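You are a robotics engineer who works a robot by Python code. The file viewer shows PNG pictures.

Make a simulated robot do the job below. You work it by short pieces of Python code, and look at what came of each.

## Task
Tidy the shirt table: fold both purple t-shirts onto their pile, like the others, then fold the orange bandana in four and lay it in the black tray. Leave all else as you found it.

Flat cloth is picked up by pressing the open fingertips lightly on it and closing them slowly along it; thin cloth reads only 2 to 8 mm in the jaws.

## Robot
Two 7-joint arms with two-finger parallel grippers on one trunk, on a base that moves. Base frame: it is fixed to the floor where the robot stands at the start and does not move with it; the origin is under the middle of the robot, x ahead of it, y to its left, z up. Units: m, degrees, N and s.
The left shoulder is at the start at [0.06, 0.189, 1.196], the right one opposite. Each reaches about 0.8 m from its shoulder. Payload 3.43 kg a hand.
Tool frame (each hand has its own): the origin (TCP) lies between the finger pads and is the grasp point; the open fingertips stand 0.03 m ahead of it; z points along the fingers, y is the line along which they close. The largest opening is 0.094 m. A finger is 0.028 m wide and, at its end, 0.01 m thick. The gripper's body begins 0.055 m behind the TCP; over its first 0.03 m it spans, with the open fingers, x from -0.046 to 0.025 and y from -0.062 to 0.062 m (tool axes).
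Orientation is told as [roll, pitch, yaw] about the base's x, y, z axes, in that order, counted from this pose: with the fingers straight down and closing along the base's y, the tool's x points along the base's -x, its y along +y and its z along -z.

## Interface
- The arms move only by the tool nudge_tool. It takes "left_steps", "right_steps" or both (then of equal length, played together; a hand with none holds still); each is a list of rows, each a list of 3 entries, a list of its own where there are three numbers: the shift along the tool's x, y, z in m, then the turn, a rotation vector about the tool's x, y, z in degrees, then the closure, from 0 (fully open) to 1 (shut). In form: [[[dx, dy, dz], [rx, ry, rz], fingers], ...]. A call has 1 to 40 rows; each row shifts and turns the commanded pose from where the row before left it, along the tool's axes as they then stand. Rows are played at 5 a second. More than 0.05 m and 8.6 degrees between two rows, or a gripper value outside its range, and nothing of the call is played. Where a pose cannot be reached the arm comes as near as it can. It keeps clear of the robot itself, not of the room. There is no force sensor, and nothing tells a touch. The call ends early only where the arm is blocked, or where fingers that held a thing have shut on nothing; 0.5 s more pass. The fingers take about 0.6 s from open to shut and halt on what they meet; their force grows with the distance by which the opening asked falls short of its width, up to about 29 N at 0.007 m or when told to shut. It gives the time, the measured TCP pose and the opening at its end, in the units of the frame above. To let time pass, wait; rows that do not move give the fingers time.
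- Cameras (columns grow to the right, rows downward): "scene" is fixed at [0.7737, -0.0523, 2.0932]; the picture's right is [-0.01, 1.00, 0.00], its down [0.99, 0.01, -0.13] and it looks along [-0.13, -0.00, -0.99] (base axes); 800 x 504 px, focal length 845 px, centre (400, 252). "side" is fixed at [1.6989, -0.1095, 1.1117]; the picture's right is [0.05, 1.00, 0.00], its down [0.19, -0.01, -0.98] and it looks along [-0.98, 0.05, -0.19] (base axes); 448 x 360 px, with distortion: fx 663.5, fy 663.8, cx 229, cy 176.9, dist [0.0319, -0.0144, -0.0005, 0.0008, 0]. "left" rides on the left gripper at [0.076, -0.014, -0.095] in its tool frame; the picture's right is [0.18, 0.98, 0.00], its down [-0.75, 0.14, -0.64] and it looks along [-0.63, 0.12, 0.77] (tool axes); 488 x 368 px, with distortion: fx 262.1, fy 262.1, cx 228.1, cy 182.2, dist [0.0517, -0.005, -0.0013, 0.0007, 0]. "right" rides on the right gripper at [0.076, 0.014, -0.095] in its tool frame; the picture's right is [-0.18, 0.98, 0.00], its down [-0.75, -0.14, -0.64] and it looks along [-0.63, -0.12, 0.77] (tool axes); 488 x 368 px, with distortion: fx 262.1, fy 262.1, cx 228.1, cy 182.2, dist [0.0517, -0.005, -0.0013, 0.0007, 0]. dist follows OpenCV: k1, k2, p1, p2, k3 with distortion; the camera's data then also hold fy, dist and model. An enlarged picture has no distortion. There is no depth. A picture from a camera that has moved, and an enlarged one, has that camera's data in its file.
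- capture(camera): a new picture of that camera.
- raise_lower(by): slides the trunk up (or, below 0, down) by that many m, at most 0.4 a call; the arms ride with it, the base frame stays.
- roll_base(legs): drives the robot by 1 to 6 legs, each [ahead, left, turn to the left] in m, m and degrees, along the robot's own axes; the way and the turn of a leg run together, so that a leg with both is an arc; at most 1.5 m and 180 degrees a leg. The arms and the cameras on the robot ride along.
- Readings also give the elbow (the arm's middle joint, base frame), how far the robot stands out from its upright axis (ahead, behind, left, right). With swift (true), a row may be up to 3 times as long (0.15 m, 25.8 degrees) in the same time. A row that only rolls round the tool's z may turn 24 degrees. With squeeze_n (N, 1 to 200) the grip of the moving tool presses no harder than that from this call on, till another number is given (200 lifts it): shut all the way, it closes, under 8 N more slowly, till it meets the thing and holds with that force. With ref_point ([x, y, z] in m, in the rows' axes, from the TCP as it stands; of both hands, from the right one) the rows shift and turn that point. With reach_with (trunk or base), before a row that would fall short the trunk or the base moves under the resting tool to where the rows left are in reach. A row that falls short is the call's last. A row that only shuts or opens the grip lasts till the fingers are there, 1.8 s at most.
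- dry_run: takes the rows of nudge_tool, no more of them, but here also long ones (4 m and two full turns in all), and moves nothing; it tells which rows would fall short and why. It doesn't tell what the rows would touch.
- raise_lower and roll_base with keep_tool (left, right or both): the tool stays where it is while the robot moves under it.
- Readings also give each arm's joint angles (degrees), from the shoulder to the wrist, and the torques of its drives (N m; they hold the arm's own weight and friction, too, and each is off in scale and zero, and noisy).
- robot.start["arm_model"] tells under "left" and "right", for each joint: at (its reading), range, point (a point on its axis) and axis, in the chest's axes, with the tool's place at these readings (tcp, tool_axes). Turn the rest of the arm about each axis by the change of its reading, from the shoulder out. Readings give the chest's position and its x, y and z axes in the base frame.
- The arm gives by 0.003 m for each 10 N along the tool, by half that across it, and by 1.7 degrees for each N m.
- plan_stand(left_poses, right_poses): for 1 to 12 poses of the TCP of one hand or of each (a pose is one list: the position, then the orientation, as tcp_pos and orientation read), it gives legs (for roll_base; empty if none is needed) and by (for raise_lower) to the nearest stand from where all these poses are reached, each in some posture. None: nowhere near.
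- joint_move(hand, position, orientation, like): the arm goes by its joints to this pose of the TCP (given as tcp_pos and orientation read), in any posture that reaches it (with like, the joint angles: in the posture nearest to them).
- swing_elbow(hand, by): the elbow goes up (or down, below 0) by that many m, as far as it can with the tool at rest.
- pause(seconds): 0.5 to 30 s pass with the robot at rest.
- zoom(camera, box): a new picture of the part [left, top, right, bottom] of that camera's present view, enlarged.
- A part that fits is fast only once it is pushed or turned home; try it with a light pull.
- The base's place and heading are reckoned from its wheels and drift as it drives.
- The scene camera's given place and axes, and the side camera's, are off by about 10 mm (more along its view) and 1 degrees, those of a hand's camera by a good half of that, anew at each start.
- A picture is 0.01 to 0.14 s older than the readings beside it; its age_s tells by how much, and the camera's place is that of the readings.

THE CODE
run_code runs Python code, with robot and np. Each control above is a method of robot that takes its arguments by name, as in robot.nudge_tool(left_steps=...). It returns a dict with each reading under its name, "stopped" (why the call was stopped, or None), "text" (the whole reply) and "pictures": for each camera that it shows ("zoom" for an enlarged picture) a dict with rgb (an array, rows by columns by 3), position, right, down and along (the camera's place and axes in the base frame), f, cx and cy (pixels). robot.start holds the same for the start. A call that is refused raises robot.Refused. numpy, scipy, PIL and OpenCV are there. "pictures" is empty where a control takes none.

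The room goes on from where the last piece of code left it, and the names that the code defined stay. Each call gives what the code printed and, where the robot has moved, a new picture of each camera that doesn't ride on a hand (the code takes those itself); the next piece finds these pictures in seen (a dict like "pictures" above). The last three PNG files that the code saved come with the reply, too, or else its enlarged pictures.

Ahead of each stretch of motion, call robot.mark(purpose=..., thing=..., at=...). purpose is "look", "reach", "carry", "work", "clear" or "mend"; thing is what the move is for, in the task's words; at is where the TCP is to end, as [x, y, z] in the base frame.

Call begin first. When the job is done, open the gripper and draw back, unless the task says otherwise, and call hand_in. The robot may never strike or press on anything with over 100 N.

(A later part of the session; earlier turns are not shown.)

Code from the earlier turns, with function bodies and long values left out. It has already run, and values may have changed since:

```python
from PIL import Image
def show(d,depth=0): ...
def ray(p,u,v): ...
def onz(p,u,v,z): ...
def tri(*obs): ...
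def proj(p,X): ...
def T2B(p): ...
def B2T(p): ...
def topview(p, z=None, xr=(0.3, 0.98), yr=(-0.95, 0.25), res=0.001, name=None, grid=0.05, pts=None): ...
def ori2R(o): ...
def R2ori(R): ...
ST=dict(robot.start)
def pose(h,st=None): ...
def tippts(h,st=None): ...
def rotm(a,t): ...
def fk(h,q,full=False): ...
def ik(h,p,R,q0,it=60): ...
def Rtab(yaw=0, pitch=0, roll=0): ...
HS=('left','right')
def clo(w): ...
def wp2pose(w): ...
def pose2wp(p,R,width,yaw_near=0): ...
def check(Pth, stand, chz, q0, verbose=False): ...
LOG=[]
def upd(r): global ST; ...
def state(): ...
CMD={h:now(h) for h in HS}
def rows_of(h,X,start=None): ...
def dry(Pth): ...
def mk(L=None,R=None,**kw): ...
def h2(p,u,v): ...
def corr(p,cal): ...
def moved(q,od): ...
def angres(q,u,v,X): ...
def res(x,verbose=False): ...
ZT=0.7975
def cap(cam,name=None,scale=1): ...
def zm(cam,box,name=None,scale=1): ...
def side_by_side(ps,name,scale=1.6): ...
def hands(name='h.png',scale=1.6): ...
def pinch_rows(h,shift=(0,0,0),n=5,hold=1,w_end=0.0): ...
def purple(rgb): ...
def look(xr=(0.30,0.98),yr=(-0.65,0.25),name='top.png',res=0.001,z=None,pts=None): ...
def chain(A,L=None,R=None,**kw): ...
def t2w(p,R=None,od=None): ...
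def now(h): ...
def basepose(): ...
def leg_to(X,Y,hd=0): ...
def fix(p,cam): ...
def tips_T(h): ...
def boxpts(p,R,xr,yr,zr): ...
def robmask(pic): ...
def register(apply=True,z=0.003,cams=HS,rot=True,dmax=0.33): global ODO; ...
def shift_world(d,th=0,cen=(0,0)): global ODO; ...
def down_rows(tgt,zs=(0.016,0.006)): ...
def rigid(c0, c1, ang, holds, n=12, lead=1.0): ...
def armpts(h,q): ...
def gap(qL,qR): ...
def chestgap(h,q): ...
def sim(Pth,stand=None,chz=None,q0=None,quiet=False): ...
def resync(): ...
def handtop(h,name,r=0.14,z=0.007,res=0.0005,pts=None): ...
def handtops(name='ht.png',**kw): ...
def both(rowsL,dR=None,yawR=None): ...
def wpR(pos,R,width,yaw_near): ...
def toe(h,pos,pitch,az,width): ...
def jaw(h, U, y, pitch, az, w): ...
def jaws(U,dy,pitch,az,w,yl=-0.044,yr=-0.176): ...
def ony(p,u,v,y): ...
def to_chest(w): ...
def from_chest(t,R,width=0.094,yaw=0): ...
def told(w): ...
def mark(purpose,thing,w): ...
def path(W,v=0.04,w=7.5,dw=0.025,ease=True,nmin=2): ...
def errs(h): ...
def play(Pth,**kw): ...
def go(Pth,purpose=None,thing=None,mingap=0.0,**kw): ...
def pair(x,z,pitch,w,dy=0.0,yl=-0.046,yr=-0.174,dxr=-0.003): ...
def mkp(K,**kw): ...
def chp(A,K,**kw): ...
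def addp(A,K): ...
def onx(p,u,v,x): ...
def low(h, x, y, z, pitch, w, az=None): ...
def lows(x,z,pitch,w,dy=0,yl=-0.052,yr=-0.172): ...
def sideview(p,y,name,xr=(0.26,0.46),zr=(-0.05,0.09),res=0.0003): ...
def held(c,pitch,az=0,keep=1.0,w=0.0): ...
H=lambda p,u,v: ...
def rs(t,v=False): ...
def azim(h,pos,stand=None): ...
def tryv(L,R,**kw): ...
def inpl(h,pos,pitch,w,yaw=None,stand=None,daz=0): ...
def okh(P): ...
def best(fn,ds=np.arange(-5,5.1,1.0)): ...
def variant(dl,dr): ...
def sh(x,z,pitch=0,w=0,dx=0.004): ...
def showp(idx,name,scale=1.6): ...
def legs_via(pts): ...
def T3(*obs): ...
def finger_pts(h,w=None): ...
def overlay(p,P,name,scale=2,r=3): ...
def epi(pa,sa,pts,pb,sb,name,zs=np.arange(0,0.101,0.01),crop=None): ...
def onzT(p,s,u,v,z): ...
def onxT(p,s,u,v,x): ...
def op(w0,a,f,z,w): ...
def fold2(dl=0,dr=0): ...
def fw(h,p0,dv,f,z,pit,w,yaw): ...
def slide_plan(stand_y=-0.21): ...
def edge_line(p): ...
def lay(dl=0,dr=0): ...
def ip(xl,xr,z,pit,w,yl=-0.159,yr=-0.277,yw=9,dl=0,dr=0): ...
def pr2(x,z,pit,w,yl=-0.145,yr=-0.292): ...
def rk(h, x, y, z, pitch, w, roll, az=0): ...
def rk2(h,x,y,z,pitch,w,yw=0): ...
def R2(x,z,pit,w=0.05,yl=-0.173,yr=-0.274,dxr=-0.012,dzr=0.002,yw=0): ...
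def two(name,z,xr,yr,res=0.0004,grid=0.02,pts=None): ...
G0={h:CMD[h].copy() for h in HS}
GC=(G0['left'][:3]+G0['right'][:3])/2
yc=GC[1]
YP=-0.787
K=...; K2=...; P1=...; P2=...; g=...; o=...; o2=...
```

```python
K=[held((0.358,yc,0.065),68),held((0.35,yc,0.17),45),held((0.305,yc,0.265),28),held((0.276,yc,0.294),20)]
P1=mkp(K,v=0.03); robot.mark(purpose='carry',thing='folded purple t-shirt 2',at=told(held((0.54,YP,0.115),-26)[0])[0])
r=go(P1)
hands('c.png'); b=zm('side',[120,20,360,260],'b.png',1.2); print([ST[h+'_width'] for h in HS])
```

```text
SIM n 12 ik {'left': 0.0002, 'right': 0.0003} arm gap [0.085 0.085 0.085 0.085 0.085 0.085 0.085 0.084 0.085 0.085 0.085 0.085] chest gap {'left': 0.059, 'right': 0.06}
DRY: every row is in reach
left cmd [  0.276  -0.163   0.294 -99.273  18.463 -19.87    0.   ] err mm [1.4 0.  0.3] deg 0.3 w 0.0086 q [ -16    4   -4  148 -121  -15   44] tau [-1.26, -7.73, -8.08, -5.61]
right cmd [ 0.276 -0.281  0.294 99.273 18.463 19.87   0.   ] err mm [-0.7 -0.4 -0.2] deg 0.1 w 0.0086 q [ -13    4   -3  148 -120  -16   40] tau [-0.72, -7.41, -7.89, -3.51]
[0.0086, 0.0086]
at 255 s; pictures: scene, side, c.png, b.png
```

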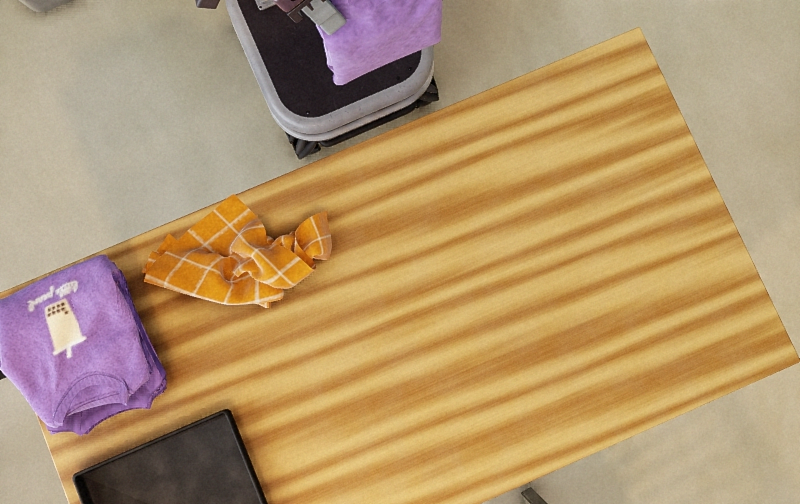

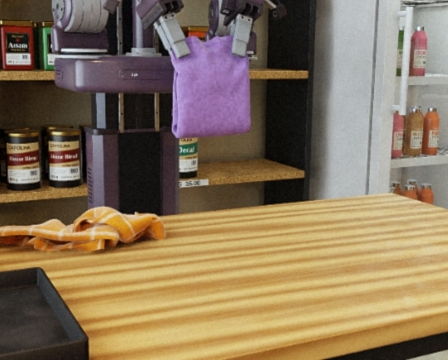

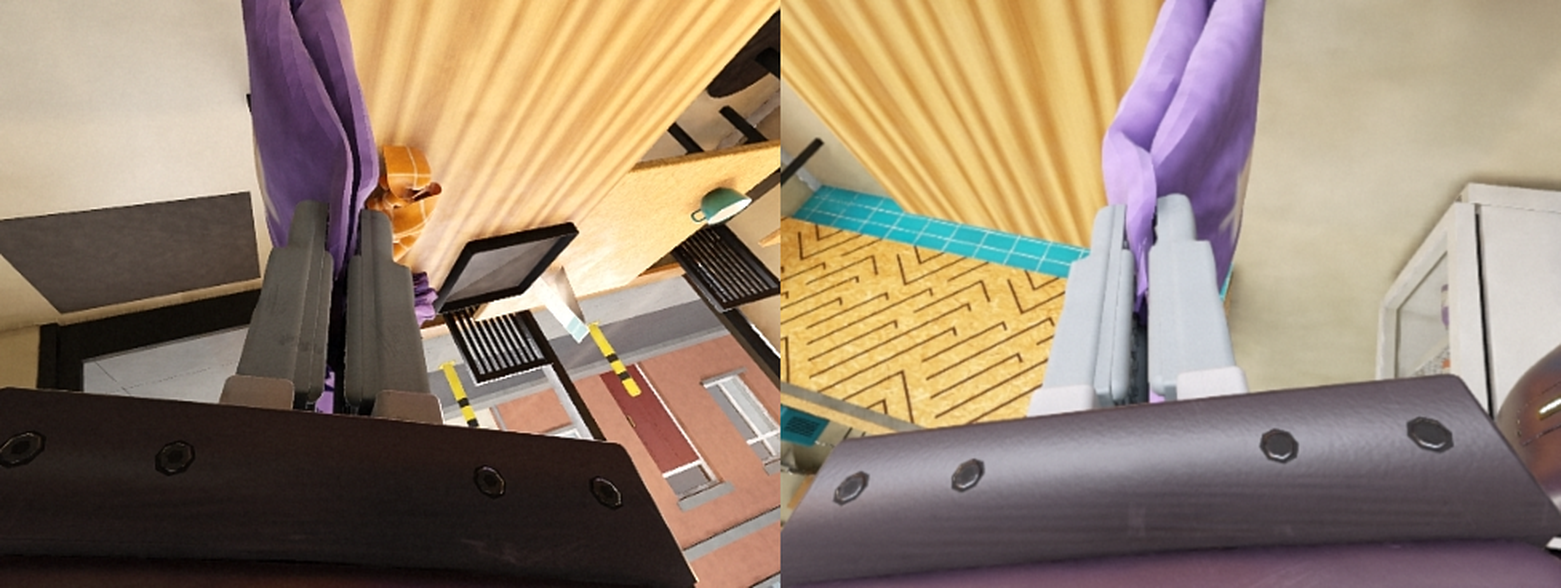

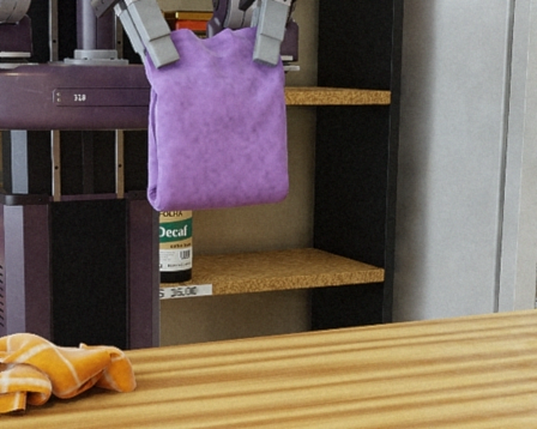

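```python
lg=leg_to(0.06,-0.777); print(lg)
r=upd(robot.roll_base(legs=[lg])); resync(); state()
hands('c.png'); look(xr=(0.2,0.8),yr=(-0.98,-0.35),res=0.0007,name='a.png')
register(apply=False,dmax=0.6)
```

```text
[0.1330423363986306, -0.5634595533813062, 0.4299798021038619]
t 258.5 base [ 0.062 -0.779 -0.93 ] chest z 1.1964
left [  0.411   -0.7327   0.2947 -99.9116  18.1925 -20.0573   0.0086] q [-16.0, 4.1, -3.9, 147.9, -122.4, -15.0, 46.3] tau [-1.32, -8.12, -7.88, -5.72, 0.24, -0.01, -0.05]
right [ 0.4089 -0.8502  0.2943 98.7723 18.7845 19.7268  0.0086] q [-12.9, 3.7, -3.4, 148.2, -119.7, -16.5, 40.2] tau [-0.74, -7.94, -7.71, -3.16, 0.01, 0.16, -0.03]
left shift mm [-0.8 22.5] ncc 0.219 21167
right shift mm [-4.8  9.6] ncc 0.262 56377
joint [-2.9 13.5] 0.44485100416496015 0.21558515619459973
at 259 s; pictures: scene, side, c.png, a.png
```

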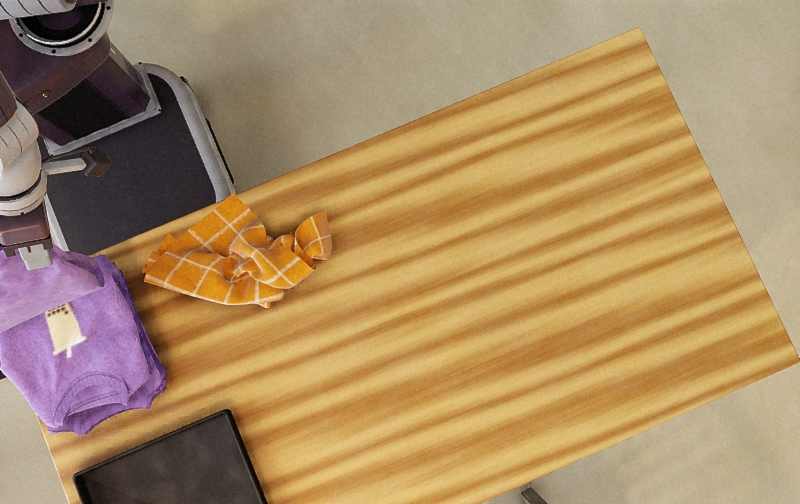

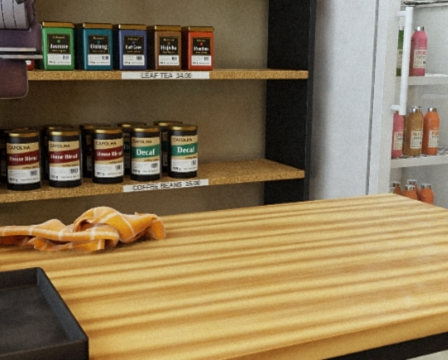

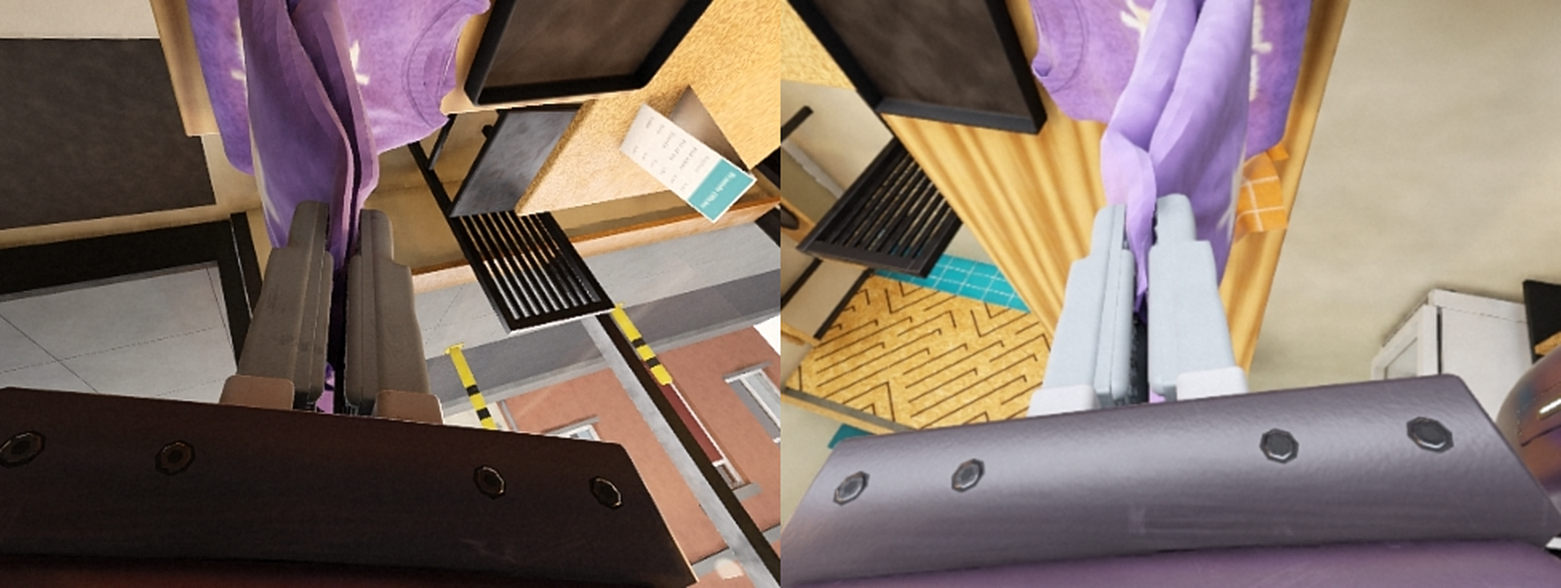

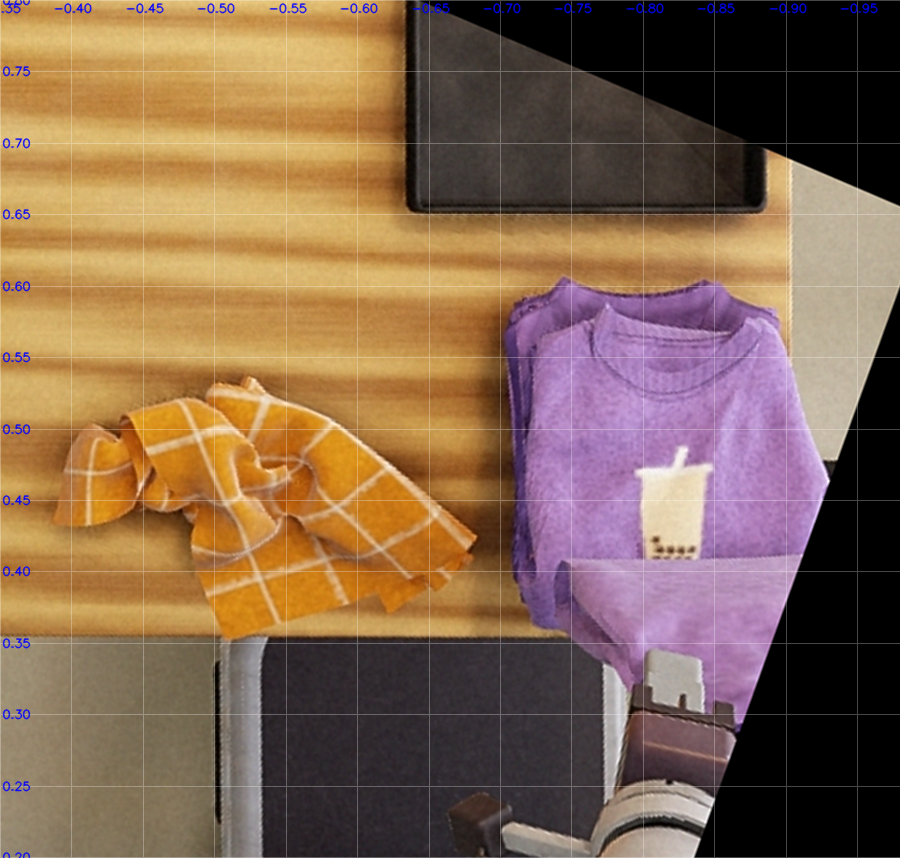

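```python
a=zm('left',[60,0,330,150],'a.png',2); b=zm('right',[130,0,420,170],'b.png',2); c=zm('scene',[0,200,200,480],'c.png',1.5)
for h in HS: print(np.round(tips_T(h),4)-[0,0,ZT])
```

```text
[[ 0.4049 -0.7448  0.297 ]
 [ 0.3955 -0.7442  0.2935]
 [ 0.4091 -0.7202  0.2895]
 [ 0.3998 -0.7197  0.286 ]
 [ 0.4129 -0.7452  0.3   ]
 [ 0.4223 -0.7458  0.3034]
 [ 0.4172 -0.7207  0.2925]
 [ 0.4265 -0.7213  0.296 ]]
[[ 0.4111 -0.8377  0.2995]
 [ 0.4204 -0.8373  0.303 ]
 [ 0.4148 -0.8623  0.292 ]
 [ 0.4242 -0.8619  0.2955]
 [ 0.403  -0.838   0.2965]
 [ 0.3937 -0.8384  0.293 ]
 [ 0.4068 -0.8626  0.289 ]
 [ 0.3974 -0.863   0.2855]]
at 259 s; pictures: a.png, b.png, c.png
```

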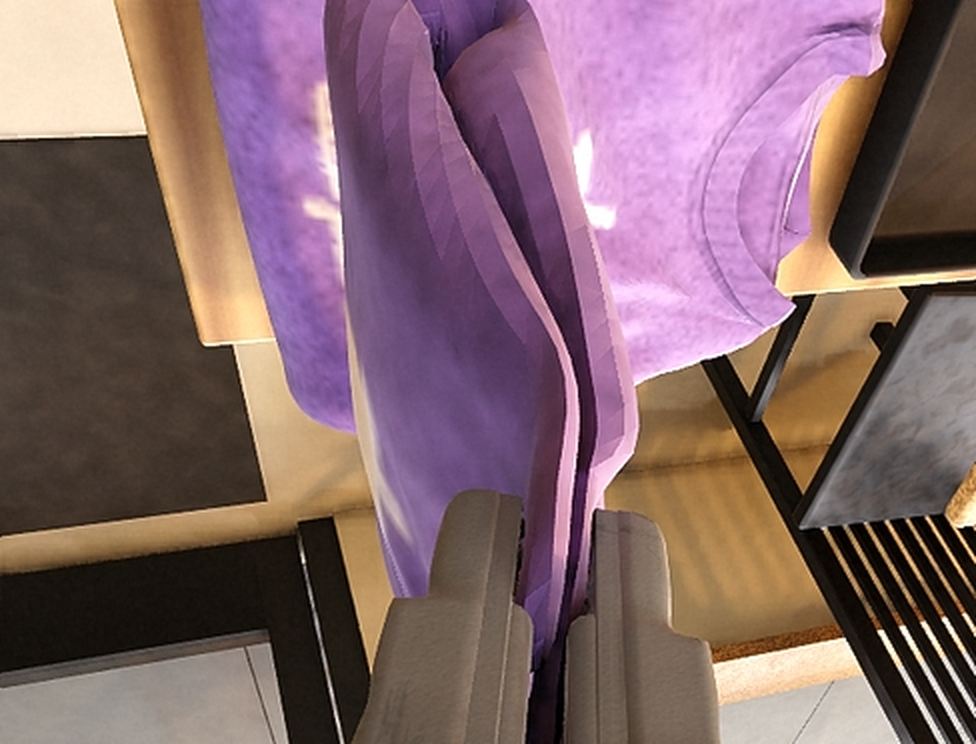

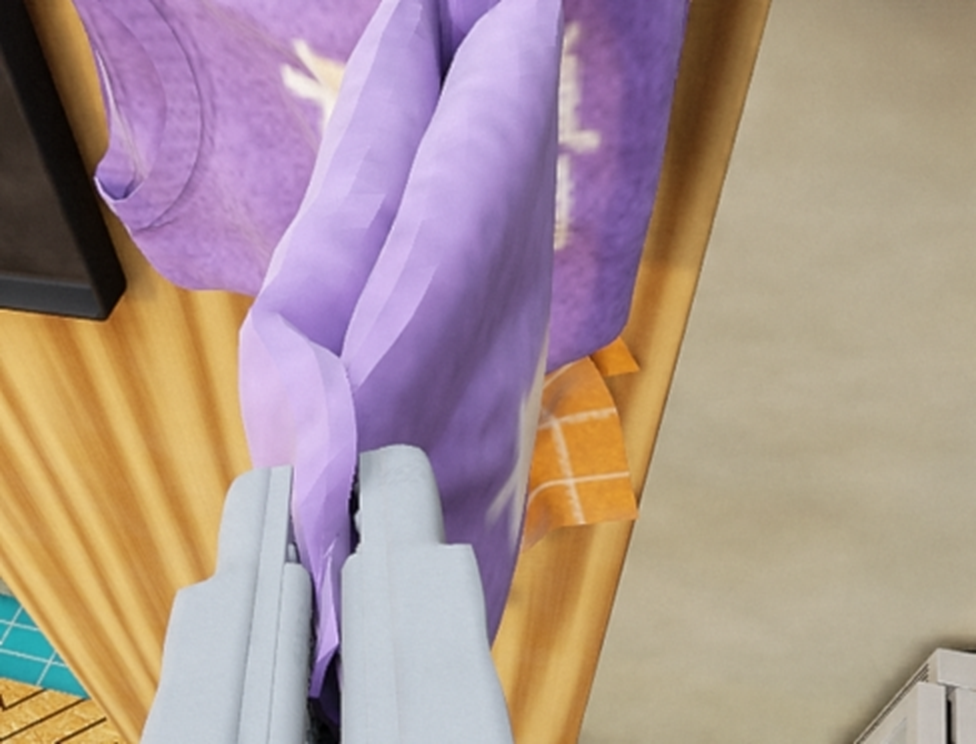

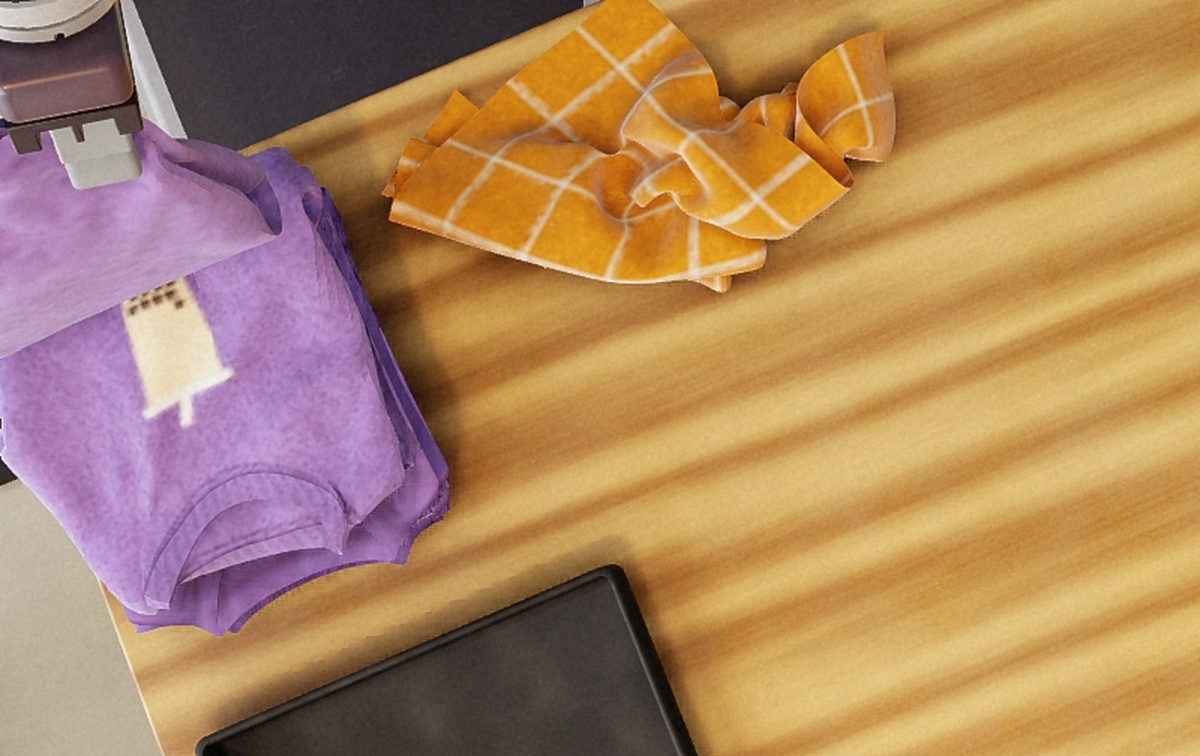

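```python
print('tip outer far corner L (0.4265,-0.7213):',onzT(c,1.5,141,177,0.296),' inner (0.4223,-0.7458):',onzT(c,1.5,77,190,0.3034))
print('table corner (0.356,-0.904)',onzT(a,2,205,343,0), 'edge',onzT(a,2,118,5,0),onzT(b,2,770,5,0),onzT(b,2,580,740,0))
print('band corner (0.354,-0.507)',onzT(b,2,637,517,0.004),' (0.372,-0.620)',onzT(b,2,639,371,0.004))
print('tray L (0.658,-0.631)',onzT(b,2,106,320,0.03),'tray R (0.653,-0.870)',onzT(a,2,858,279,0.03))
print('straw',T3((a,2,588,135),(b,2,298,42),(c,1.5,187,425)))
print('cup corner R',T3((a,2,613,222),(c,1.5,146,417)),'cup corner L',T3((b,2,284,70),(c,1.5,232,373)))
print('neck L',T3((b,2,96,180),(c,1.5,341,553),(a,2,884,62)),'neck R',T3((a,2,795,305),(c,1.5,160,610)))
print('p tail',T3((a,2,305,205),(b,2,598,142)))
```

```text
tip outer far corner L (0.4265,-0.7213): [ 0.425  -0.7034  0.296 ]  inner (0.4223,-0.7458): [ 0.4214 -0.7283  0.3034]
table corner (0.356,-0.904) [ 0.3519 -0.9205  0.    ] edge [ 0.3541 -0.7883  0.    ] [ 0.3512 -0.7931  0.    ] [ 0.3645 -0.1943  0.    ]
band corner (0.354,-0.507) [ 0.3579 -0.519   0.004 ]  (0.372,-0.620) [ 0.3721 -0.6308  0.004 ]
tray L (0.658,-0.631) [ 0.6564 -0.6552  0.03  ] tray R (0.653,-0.870) [ 0.6554 -0.8968  0.03  ]
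straw (array([ 0.5001, -0.808 ,  0.0568]), array([2.6, 4.5, 3.3]))
cup corner R (array([ 0.4926, -0.8081,  0.1041]), array([1.4, 1.4])) cup corner L (array([ 0.4957, -0.7888,  0.0559]), array([19.5, 19.5]))
neck L (array([ 0.5939, -0.7638,  0.0746]), array([ 2.7, 12.1, 10.1])) neck R (array([ 0.5819, -0.8481,  0.0928]), array([7.2, 7.2]))
p tail (array([ 0.3963, -0.7995,  0.0952]), array([0.8, 0.8]))
at 259 s; pictures: none, as the robot has not moved
```

```python
shift_world((0.0,0.016),np.radians(0.3),np.array([0.45,-0.8])); state()
a=zm('left',[60,0,330,150]); b=zm('right',[130,0,420,170])
print('straw',T3((a,2,588,135),(b,2,298,42),(c,1.5,187,425)))
print('cup corner R',T3((a,2,613,222),(c,1.5,146,417)),'cup corner L',T3((b,2,284,70),(c,1.5,232,373)))
print('neck L',T3((b,2,96,180),(c,1.5,341,553),(a,2,884,62)),'neck R',T3((a,2,795,305),(c,1.5,160,610)))
print('p tail',T3((a,2,305,205),(b,2,598,142)))
for z in (0.13,0.14,0.15,0.16): print(z,onzT(c,1.5,280,232,z),onzT(c,1.5,2,357,z))
Image.fromarray(np.hstack([sideview(cap('left'),-0.70,None,xr=(0.33,0.62),zr=(0.0,0.32),res=0.0005),sideview(cap('right'),-0.855,None,xr=(0.33,0.62),zr=(0.0,0.32),res=0.0005)])).save('b.png')
```

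```text
t 258.5 base [ 0.062 -0.765 -0.63 ] chest z 1.1964
left [  0.4107  -0.7169   0.2947 -99.6148  18.2951 -19.9644   0.0086] q [-16.0, 4.1, -3.9, 147.9, -122.4, -15.0, 46.3] tau [-1.32, -8.12, -7.88, -5.72, 0.24, -0.01, -0.05]
right [ 0.4092 -0.8344  0.2943 99.0704 18.683  19.8226  0.0086] q [-12.9, 3.7, -3.4, 148.2, -119.7, -16.5, 40.2] tau [-0.74, -7.94, -7.71, -3.16, 0.01, 0.16, -0.03]
straw (array([ 0.4996, -0.7968,  0.0615]), array([9.3, 2.9, 9.5]))
cup corner R (array([ 0.4945, -0.8049,  0.0955]), array([8.1, 8.1])) cup corner L (array([ 0.4941, -0.7816,  0.0686]), array([14.8, 14.8]))
neck L (array([ 0.5926, -0.7527,  0.0787]), array([1. , 3. , 3.2])) neck R (array([ 0.5848, -0.8436,  0.0874]), array([0.3, 0.3]))
p tail (array([ 0.3963, -0.7838,  0.0952]), array([0.8, 0.8]))
0.13 [ 0.4354 -0.7047  0.13  ] [ 0.4393 -0.8562  0.13  ]
0.14 [ 0.4376 -0.7018  0.14  ] [ 0.4414 -0.8519  0.14  ]
0.15 [ 0.4397 -0.6989  0.15  ] [ 0.4436 -0.8477  0.15  ]
0.16 [ 0.4419 -0.6959  0.16  ] [ 0.4457 -0.8435  0.16  ]
at 259 s; pictures: b.png
```

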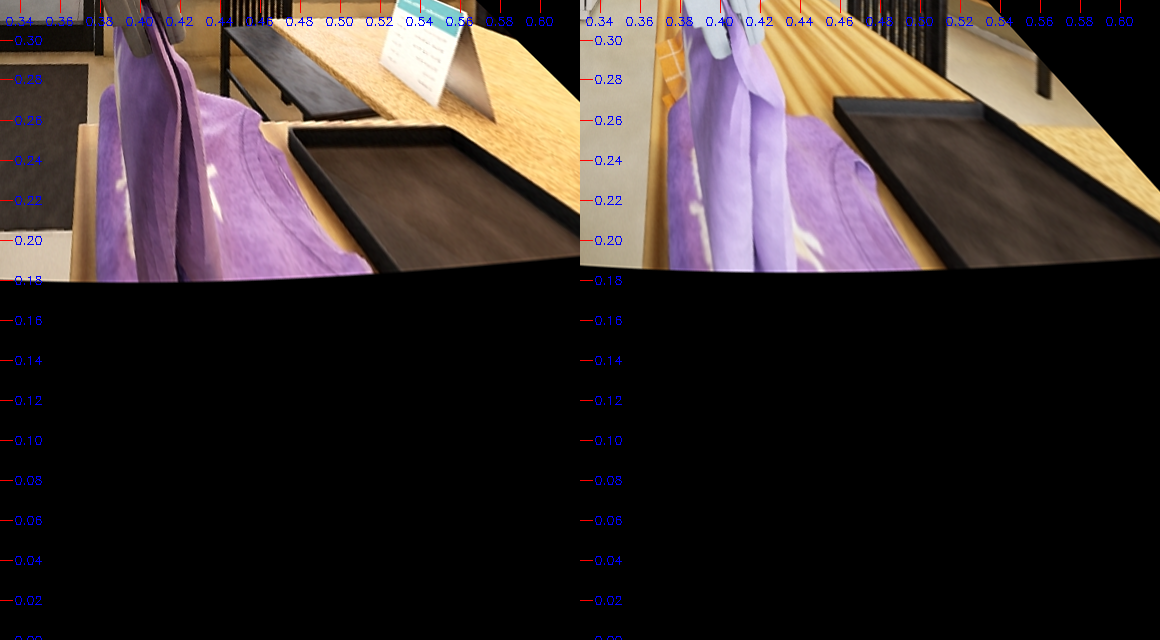

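```python
YP=-0.787
K=[held((0.399,YP+0.003,0.276),7),held((0.400,YP,0.249),-5),held((0.462,YP,0.230),-15),held((0.518,YP,0.180),-23),held((0.542,YP,0.112),-28)]
Pth=mkp(K,v=0.028,w=6); o,g,cg=sim(Pth); print(np.round(o['left'][1][-1]),np.round(o['right'][1][-1]))
r=go(Pth,'carry','folded purple t-shirt 2')
if r: hands('c.png'); look(xr=(0.3,0.75),yr=(-0.98,-0.55),res=0.0005,z=0.115,name='a.png')
```

```text
SIM n 14 ik {'left': 0.0001, 'right': 0.0001} arm gap [0.085 0.085 0.085 0.085 0.085 0.085 0.085 0.085 0.085 0.085 0.085 0.085
 0.085 0.085] chest gap {'left': 0.066, 'right': 0.066}
[  -8.   77.  -11.   69. -156.  -73.   88.] [  -4.   76.  -11.   68. -159.  -74.   85.]
SIM n 14 ik {'left': 0.0001, 'right': 0.0001} arm gap [0.085 0.085 0.085 0.085 0.085 0.085 0.085 0.085 0.085 0.085 0.085 0.085
 0.085 0.085] chest gap {'left': 0.066, 'right': 0.066}
DRY: every row is in reach
left cmd [  0.542  -0.728   0.112 -82.833 -26.809 -21.176   0.   ] err mm [ 0.3 -0.2 -0.5] deg 0.4 w 0.0086 q [  -7   74  -10   72 -156  -71   87] tau [-1.18, -25.24, -13.15, -4.62]
right cmd [  0.542  -0.846   0.112  82.833 -26.809  21.176   0.   ] err mm [-0.2 -1.4 -0.9] deg 0.3 w 0.0085 q [  -4   74  -10   72 -158  -72   84] tau [-1.15, -23.31, -13.25, -2.85]
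at 262 s; pictures: scene, side, c.png, a.png
```

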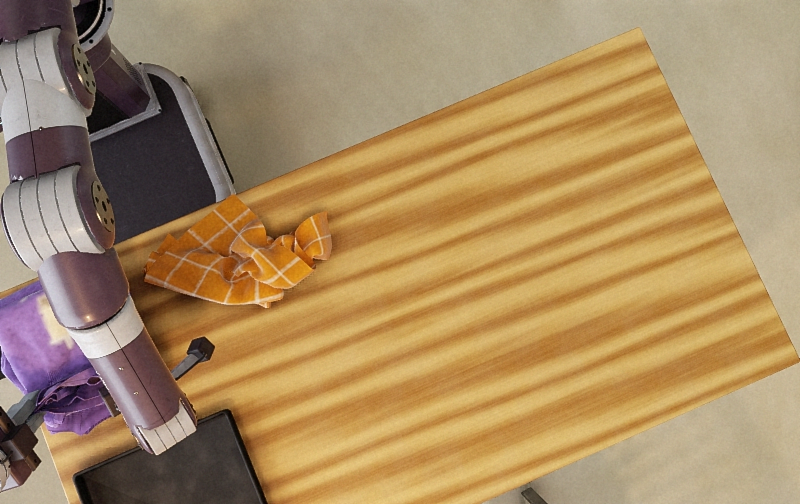

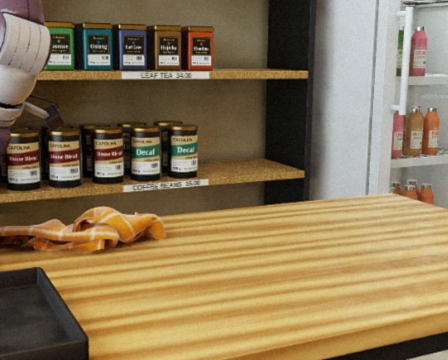

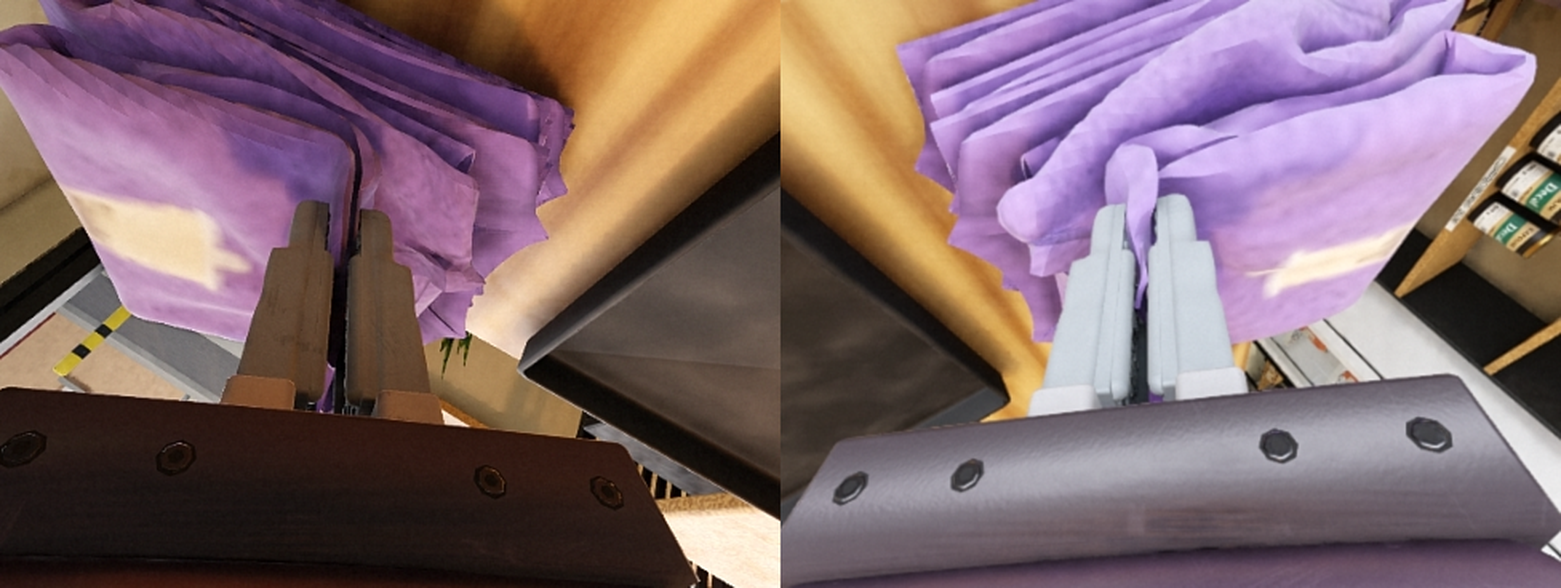

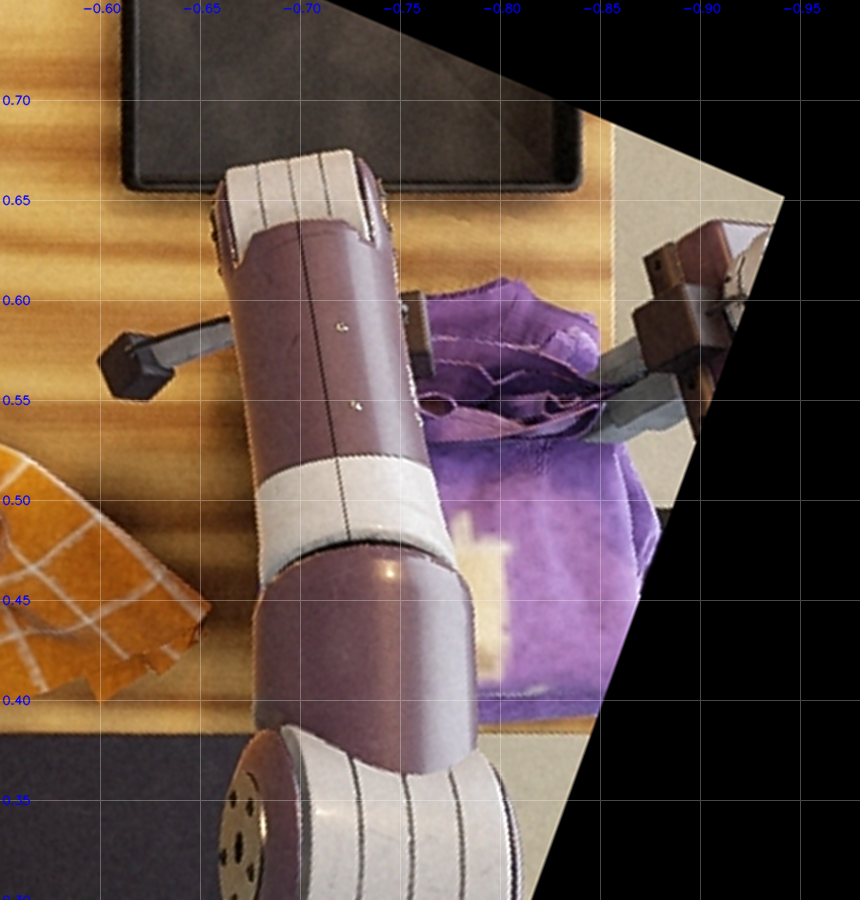

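```python
Image.fromarray(np.hstack([sideview(cap('left'),-0.706,None,xr=(0.35,0.63),zr=(-0.01,0.18),res=0.0004),sideview(cap('right'),-0.868,None,xr=(0.35,0.63),zr=(-0.01,0.18),res=0.0004)])).save('b.png')
two('c.png',0.125,(0.35,0.63),(-0.92,-0.66),res=0.0004)
zc=zm('scene',[0,250,160,460],'a.png',1.2)
```

```text
at 262 s; pictures: b.png, c.png, a.png
```

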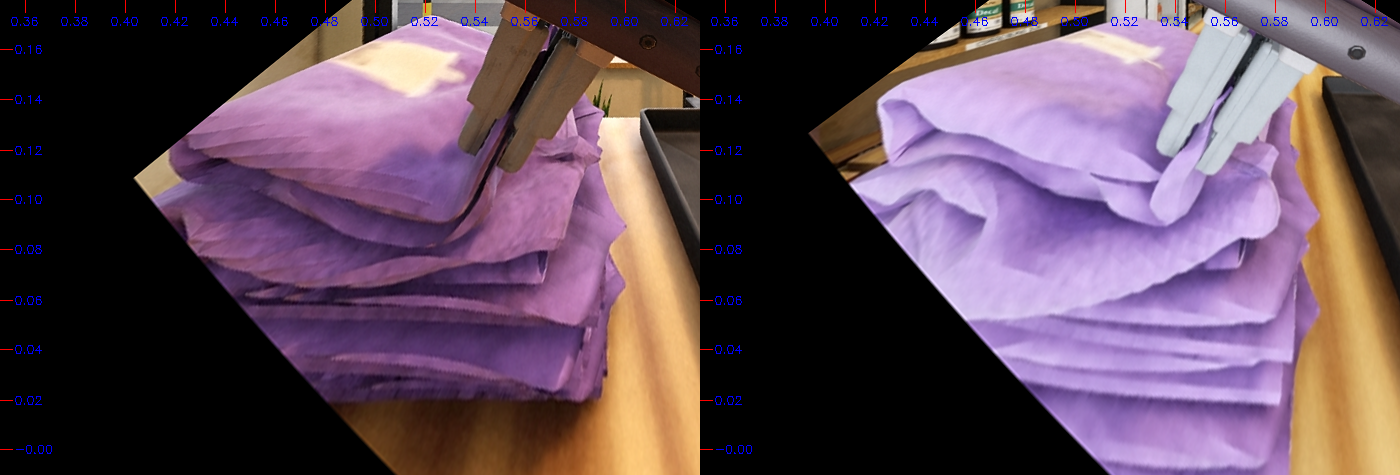

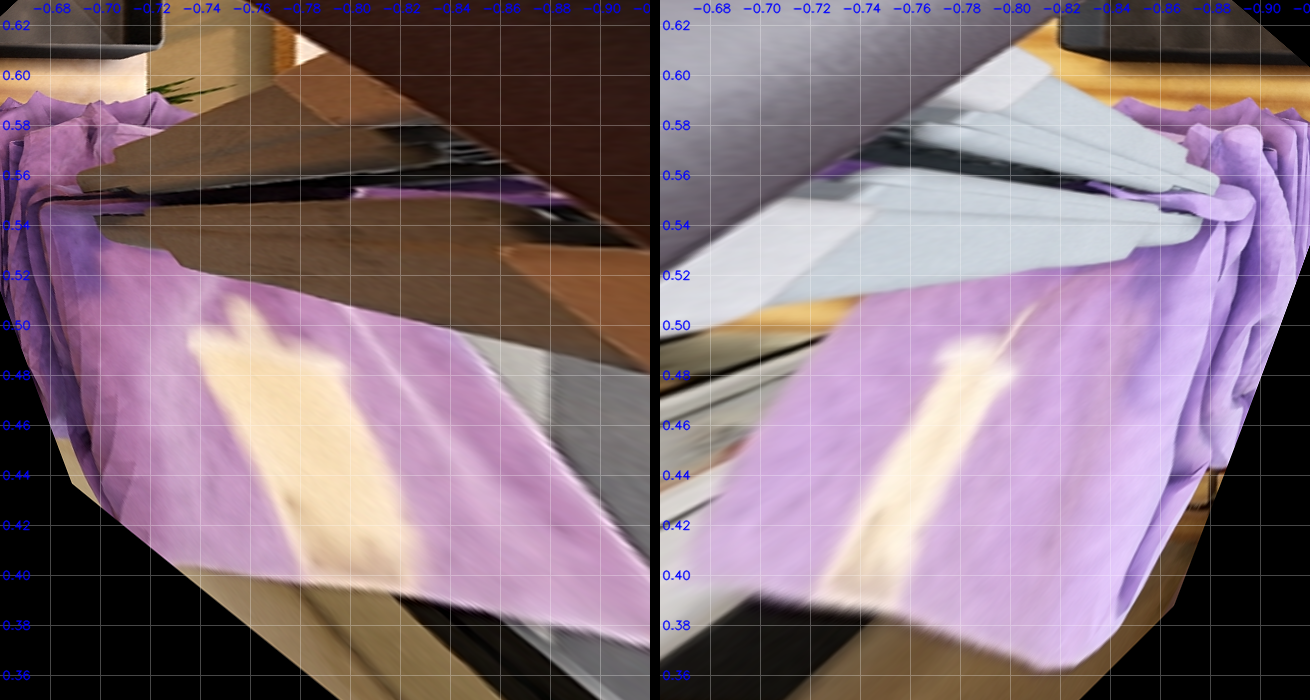

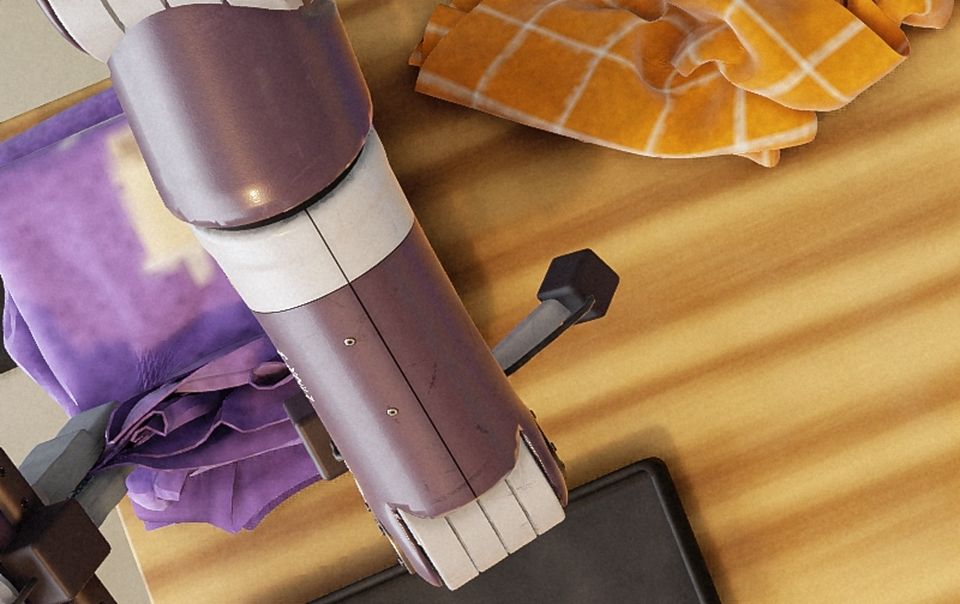

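```python
K=[held((0.545,YP,0.118),-28,w=0.022),held((0.556,YP,0.125),-25,w=0.045),held((0.569,YP,0.131),-21,w=0.07),held((0.583,YP,0.134),-16,w=0.094),held((0.599,YP,0.137),-11,w=0.094),held((0.612,YP,0.139),-6,w=0.094)]
Pth={'left':np.array([k[0] for k in K]),'right':np.array([k[1] for k in K])}
r=go(Pth,'clear','folded purple t-shirt 2')
if r:
    hands('c.png')
    Image.fromarray(np.hstack([sideview(cap('left'),-0.706,None,xr=(0.40,0.68),zr=(-0.01,0.18),res=0.0004),sideview(cap('right'),-0.868,None,xr=(0.40,0.68),zr=(-0.01,0.18),res=0.0004)])).save('b.png')
    zc=zm('scene',[0,250,160,460],'a.png',1.2)
```

```text
SIM n 6 ik {'left': 0.0002, 'right': 0.0002} arm gap [0.085 0.085 0.085 0.085 0.085 0.085] chest gap {'left': 0.239, 'right': 0.24}
DRY: every row is in reach
left cmd [  0.612  -0.728   0.139 -90.655  -6.108 -18.92    0.094] err mm [0.5 0.1 0.1] deg 0.5 w 0.0937 q [  -8   65   -9   78 -155  -52   80] tau [-1.24, -24.67, -13.85, -5.9]
right cmd [ 0.612 -0.846  0.139 90.655 -6.108 18.92   0.094] err mm [-1.  -0.3 -0.4] deg 0.3 w 0.0939 q [  -5   65   -9   78 -156  -54   76] tau [-1.12, -23.33, -13.85, -3.48]
at 265 s; pictures: scene, side, c.png, b.png, a.png
```

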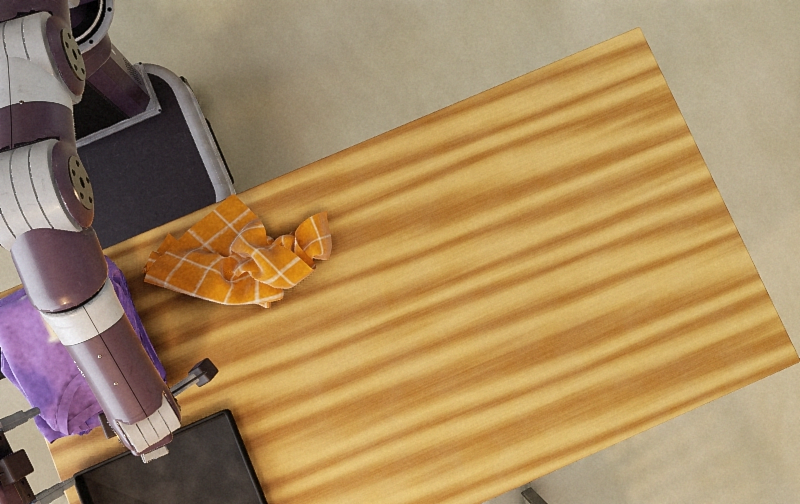

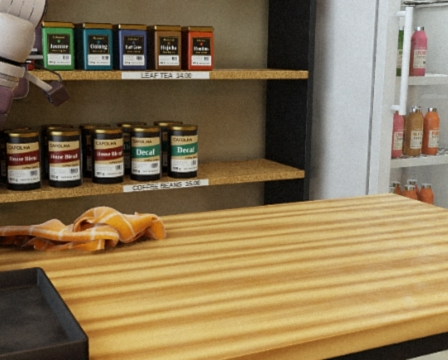

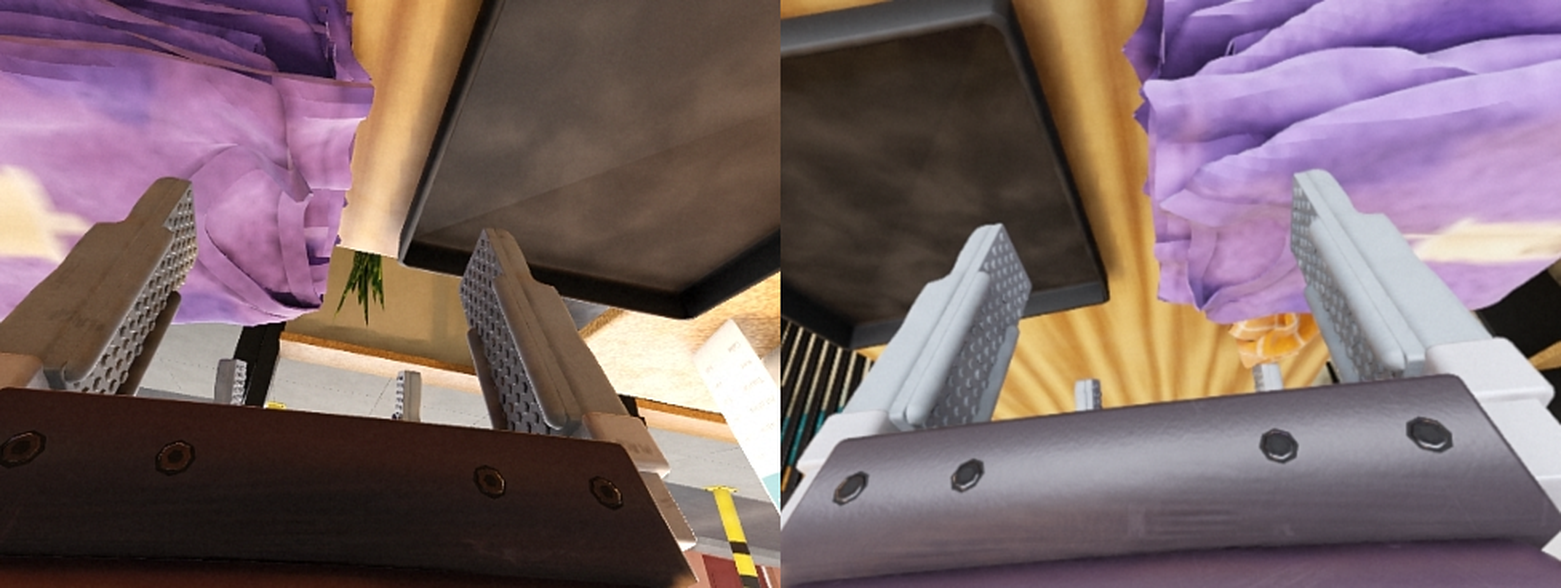

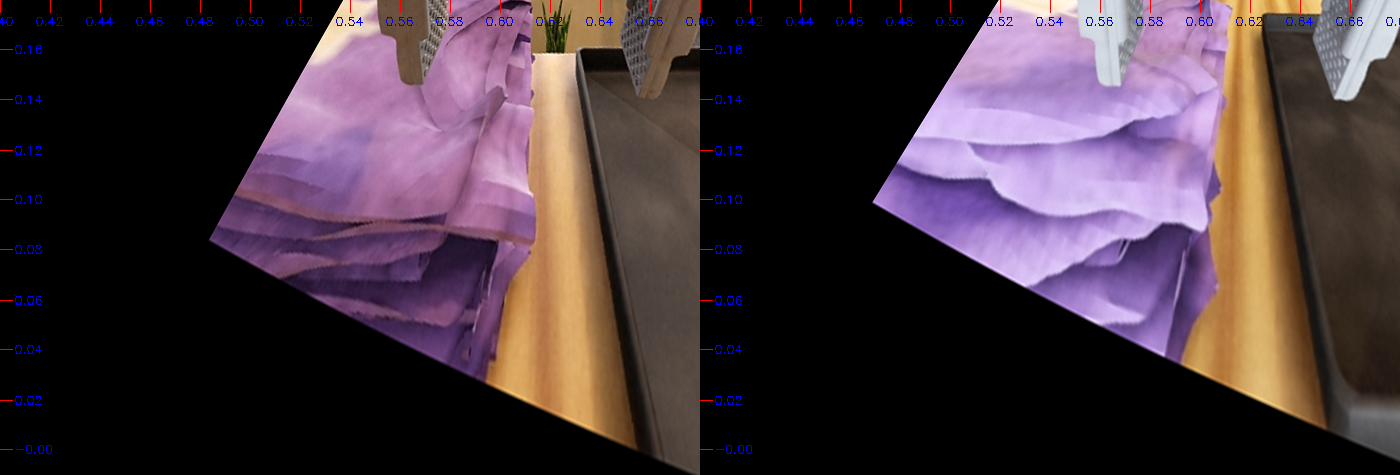

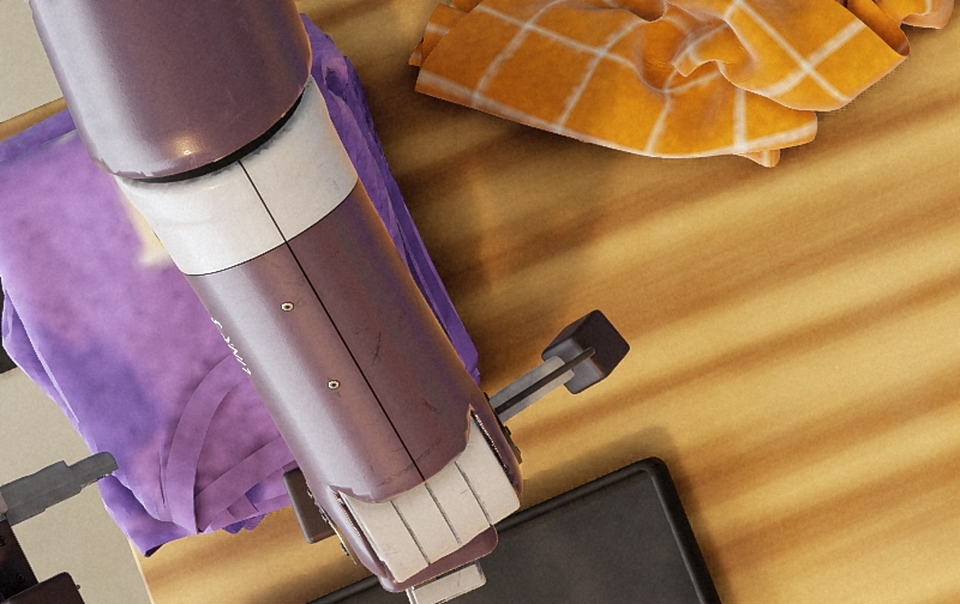

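```python
zB=zm('scene',[135,185,345,317],'a.png',1.9)
zS=zm('side',[0,185,180,275],'b.png',1.7)
topview(zB,z=ZT+0.01,xr=(0.33,0.56),yr=(-0.71,-0.37),res=0.00025,name='c.png',grid=0.02);
```

```text
at 265 s; pictures: a.png, b.png, c.png
```

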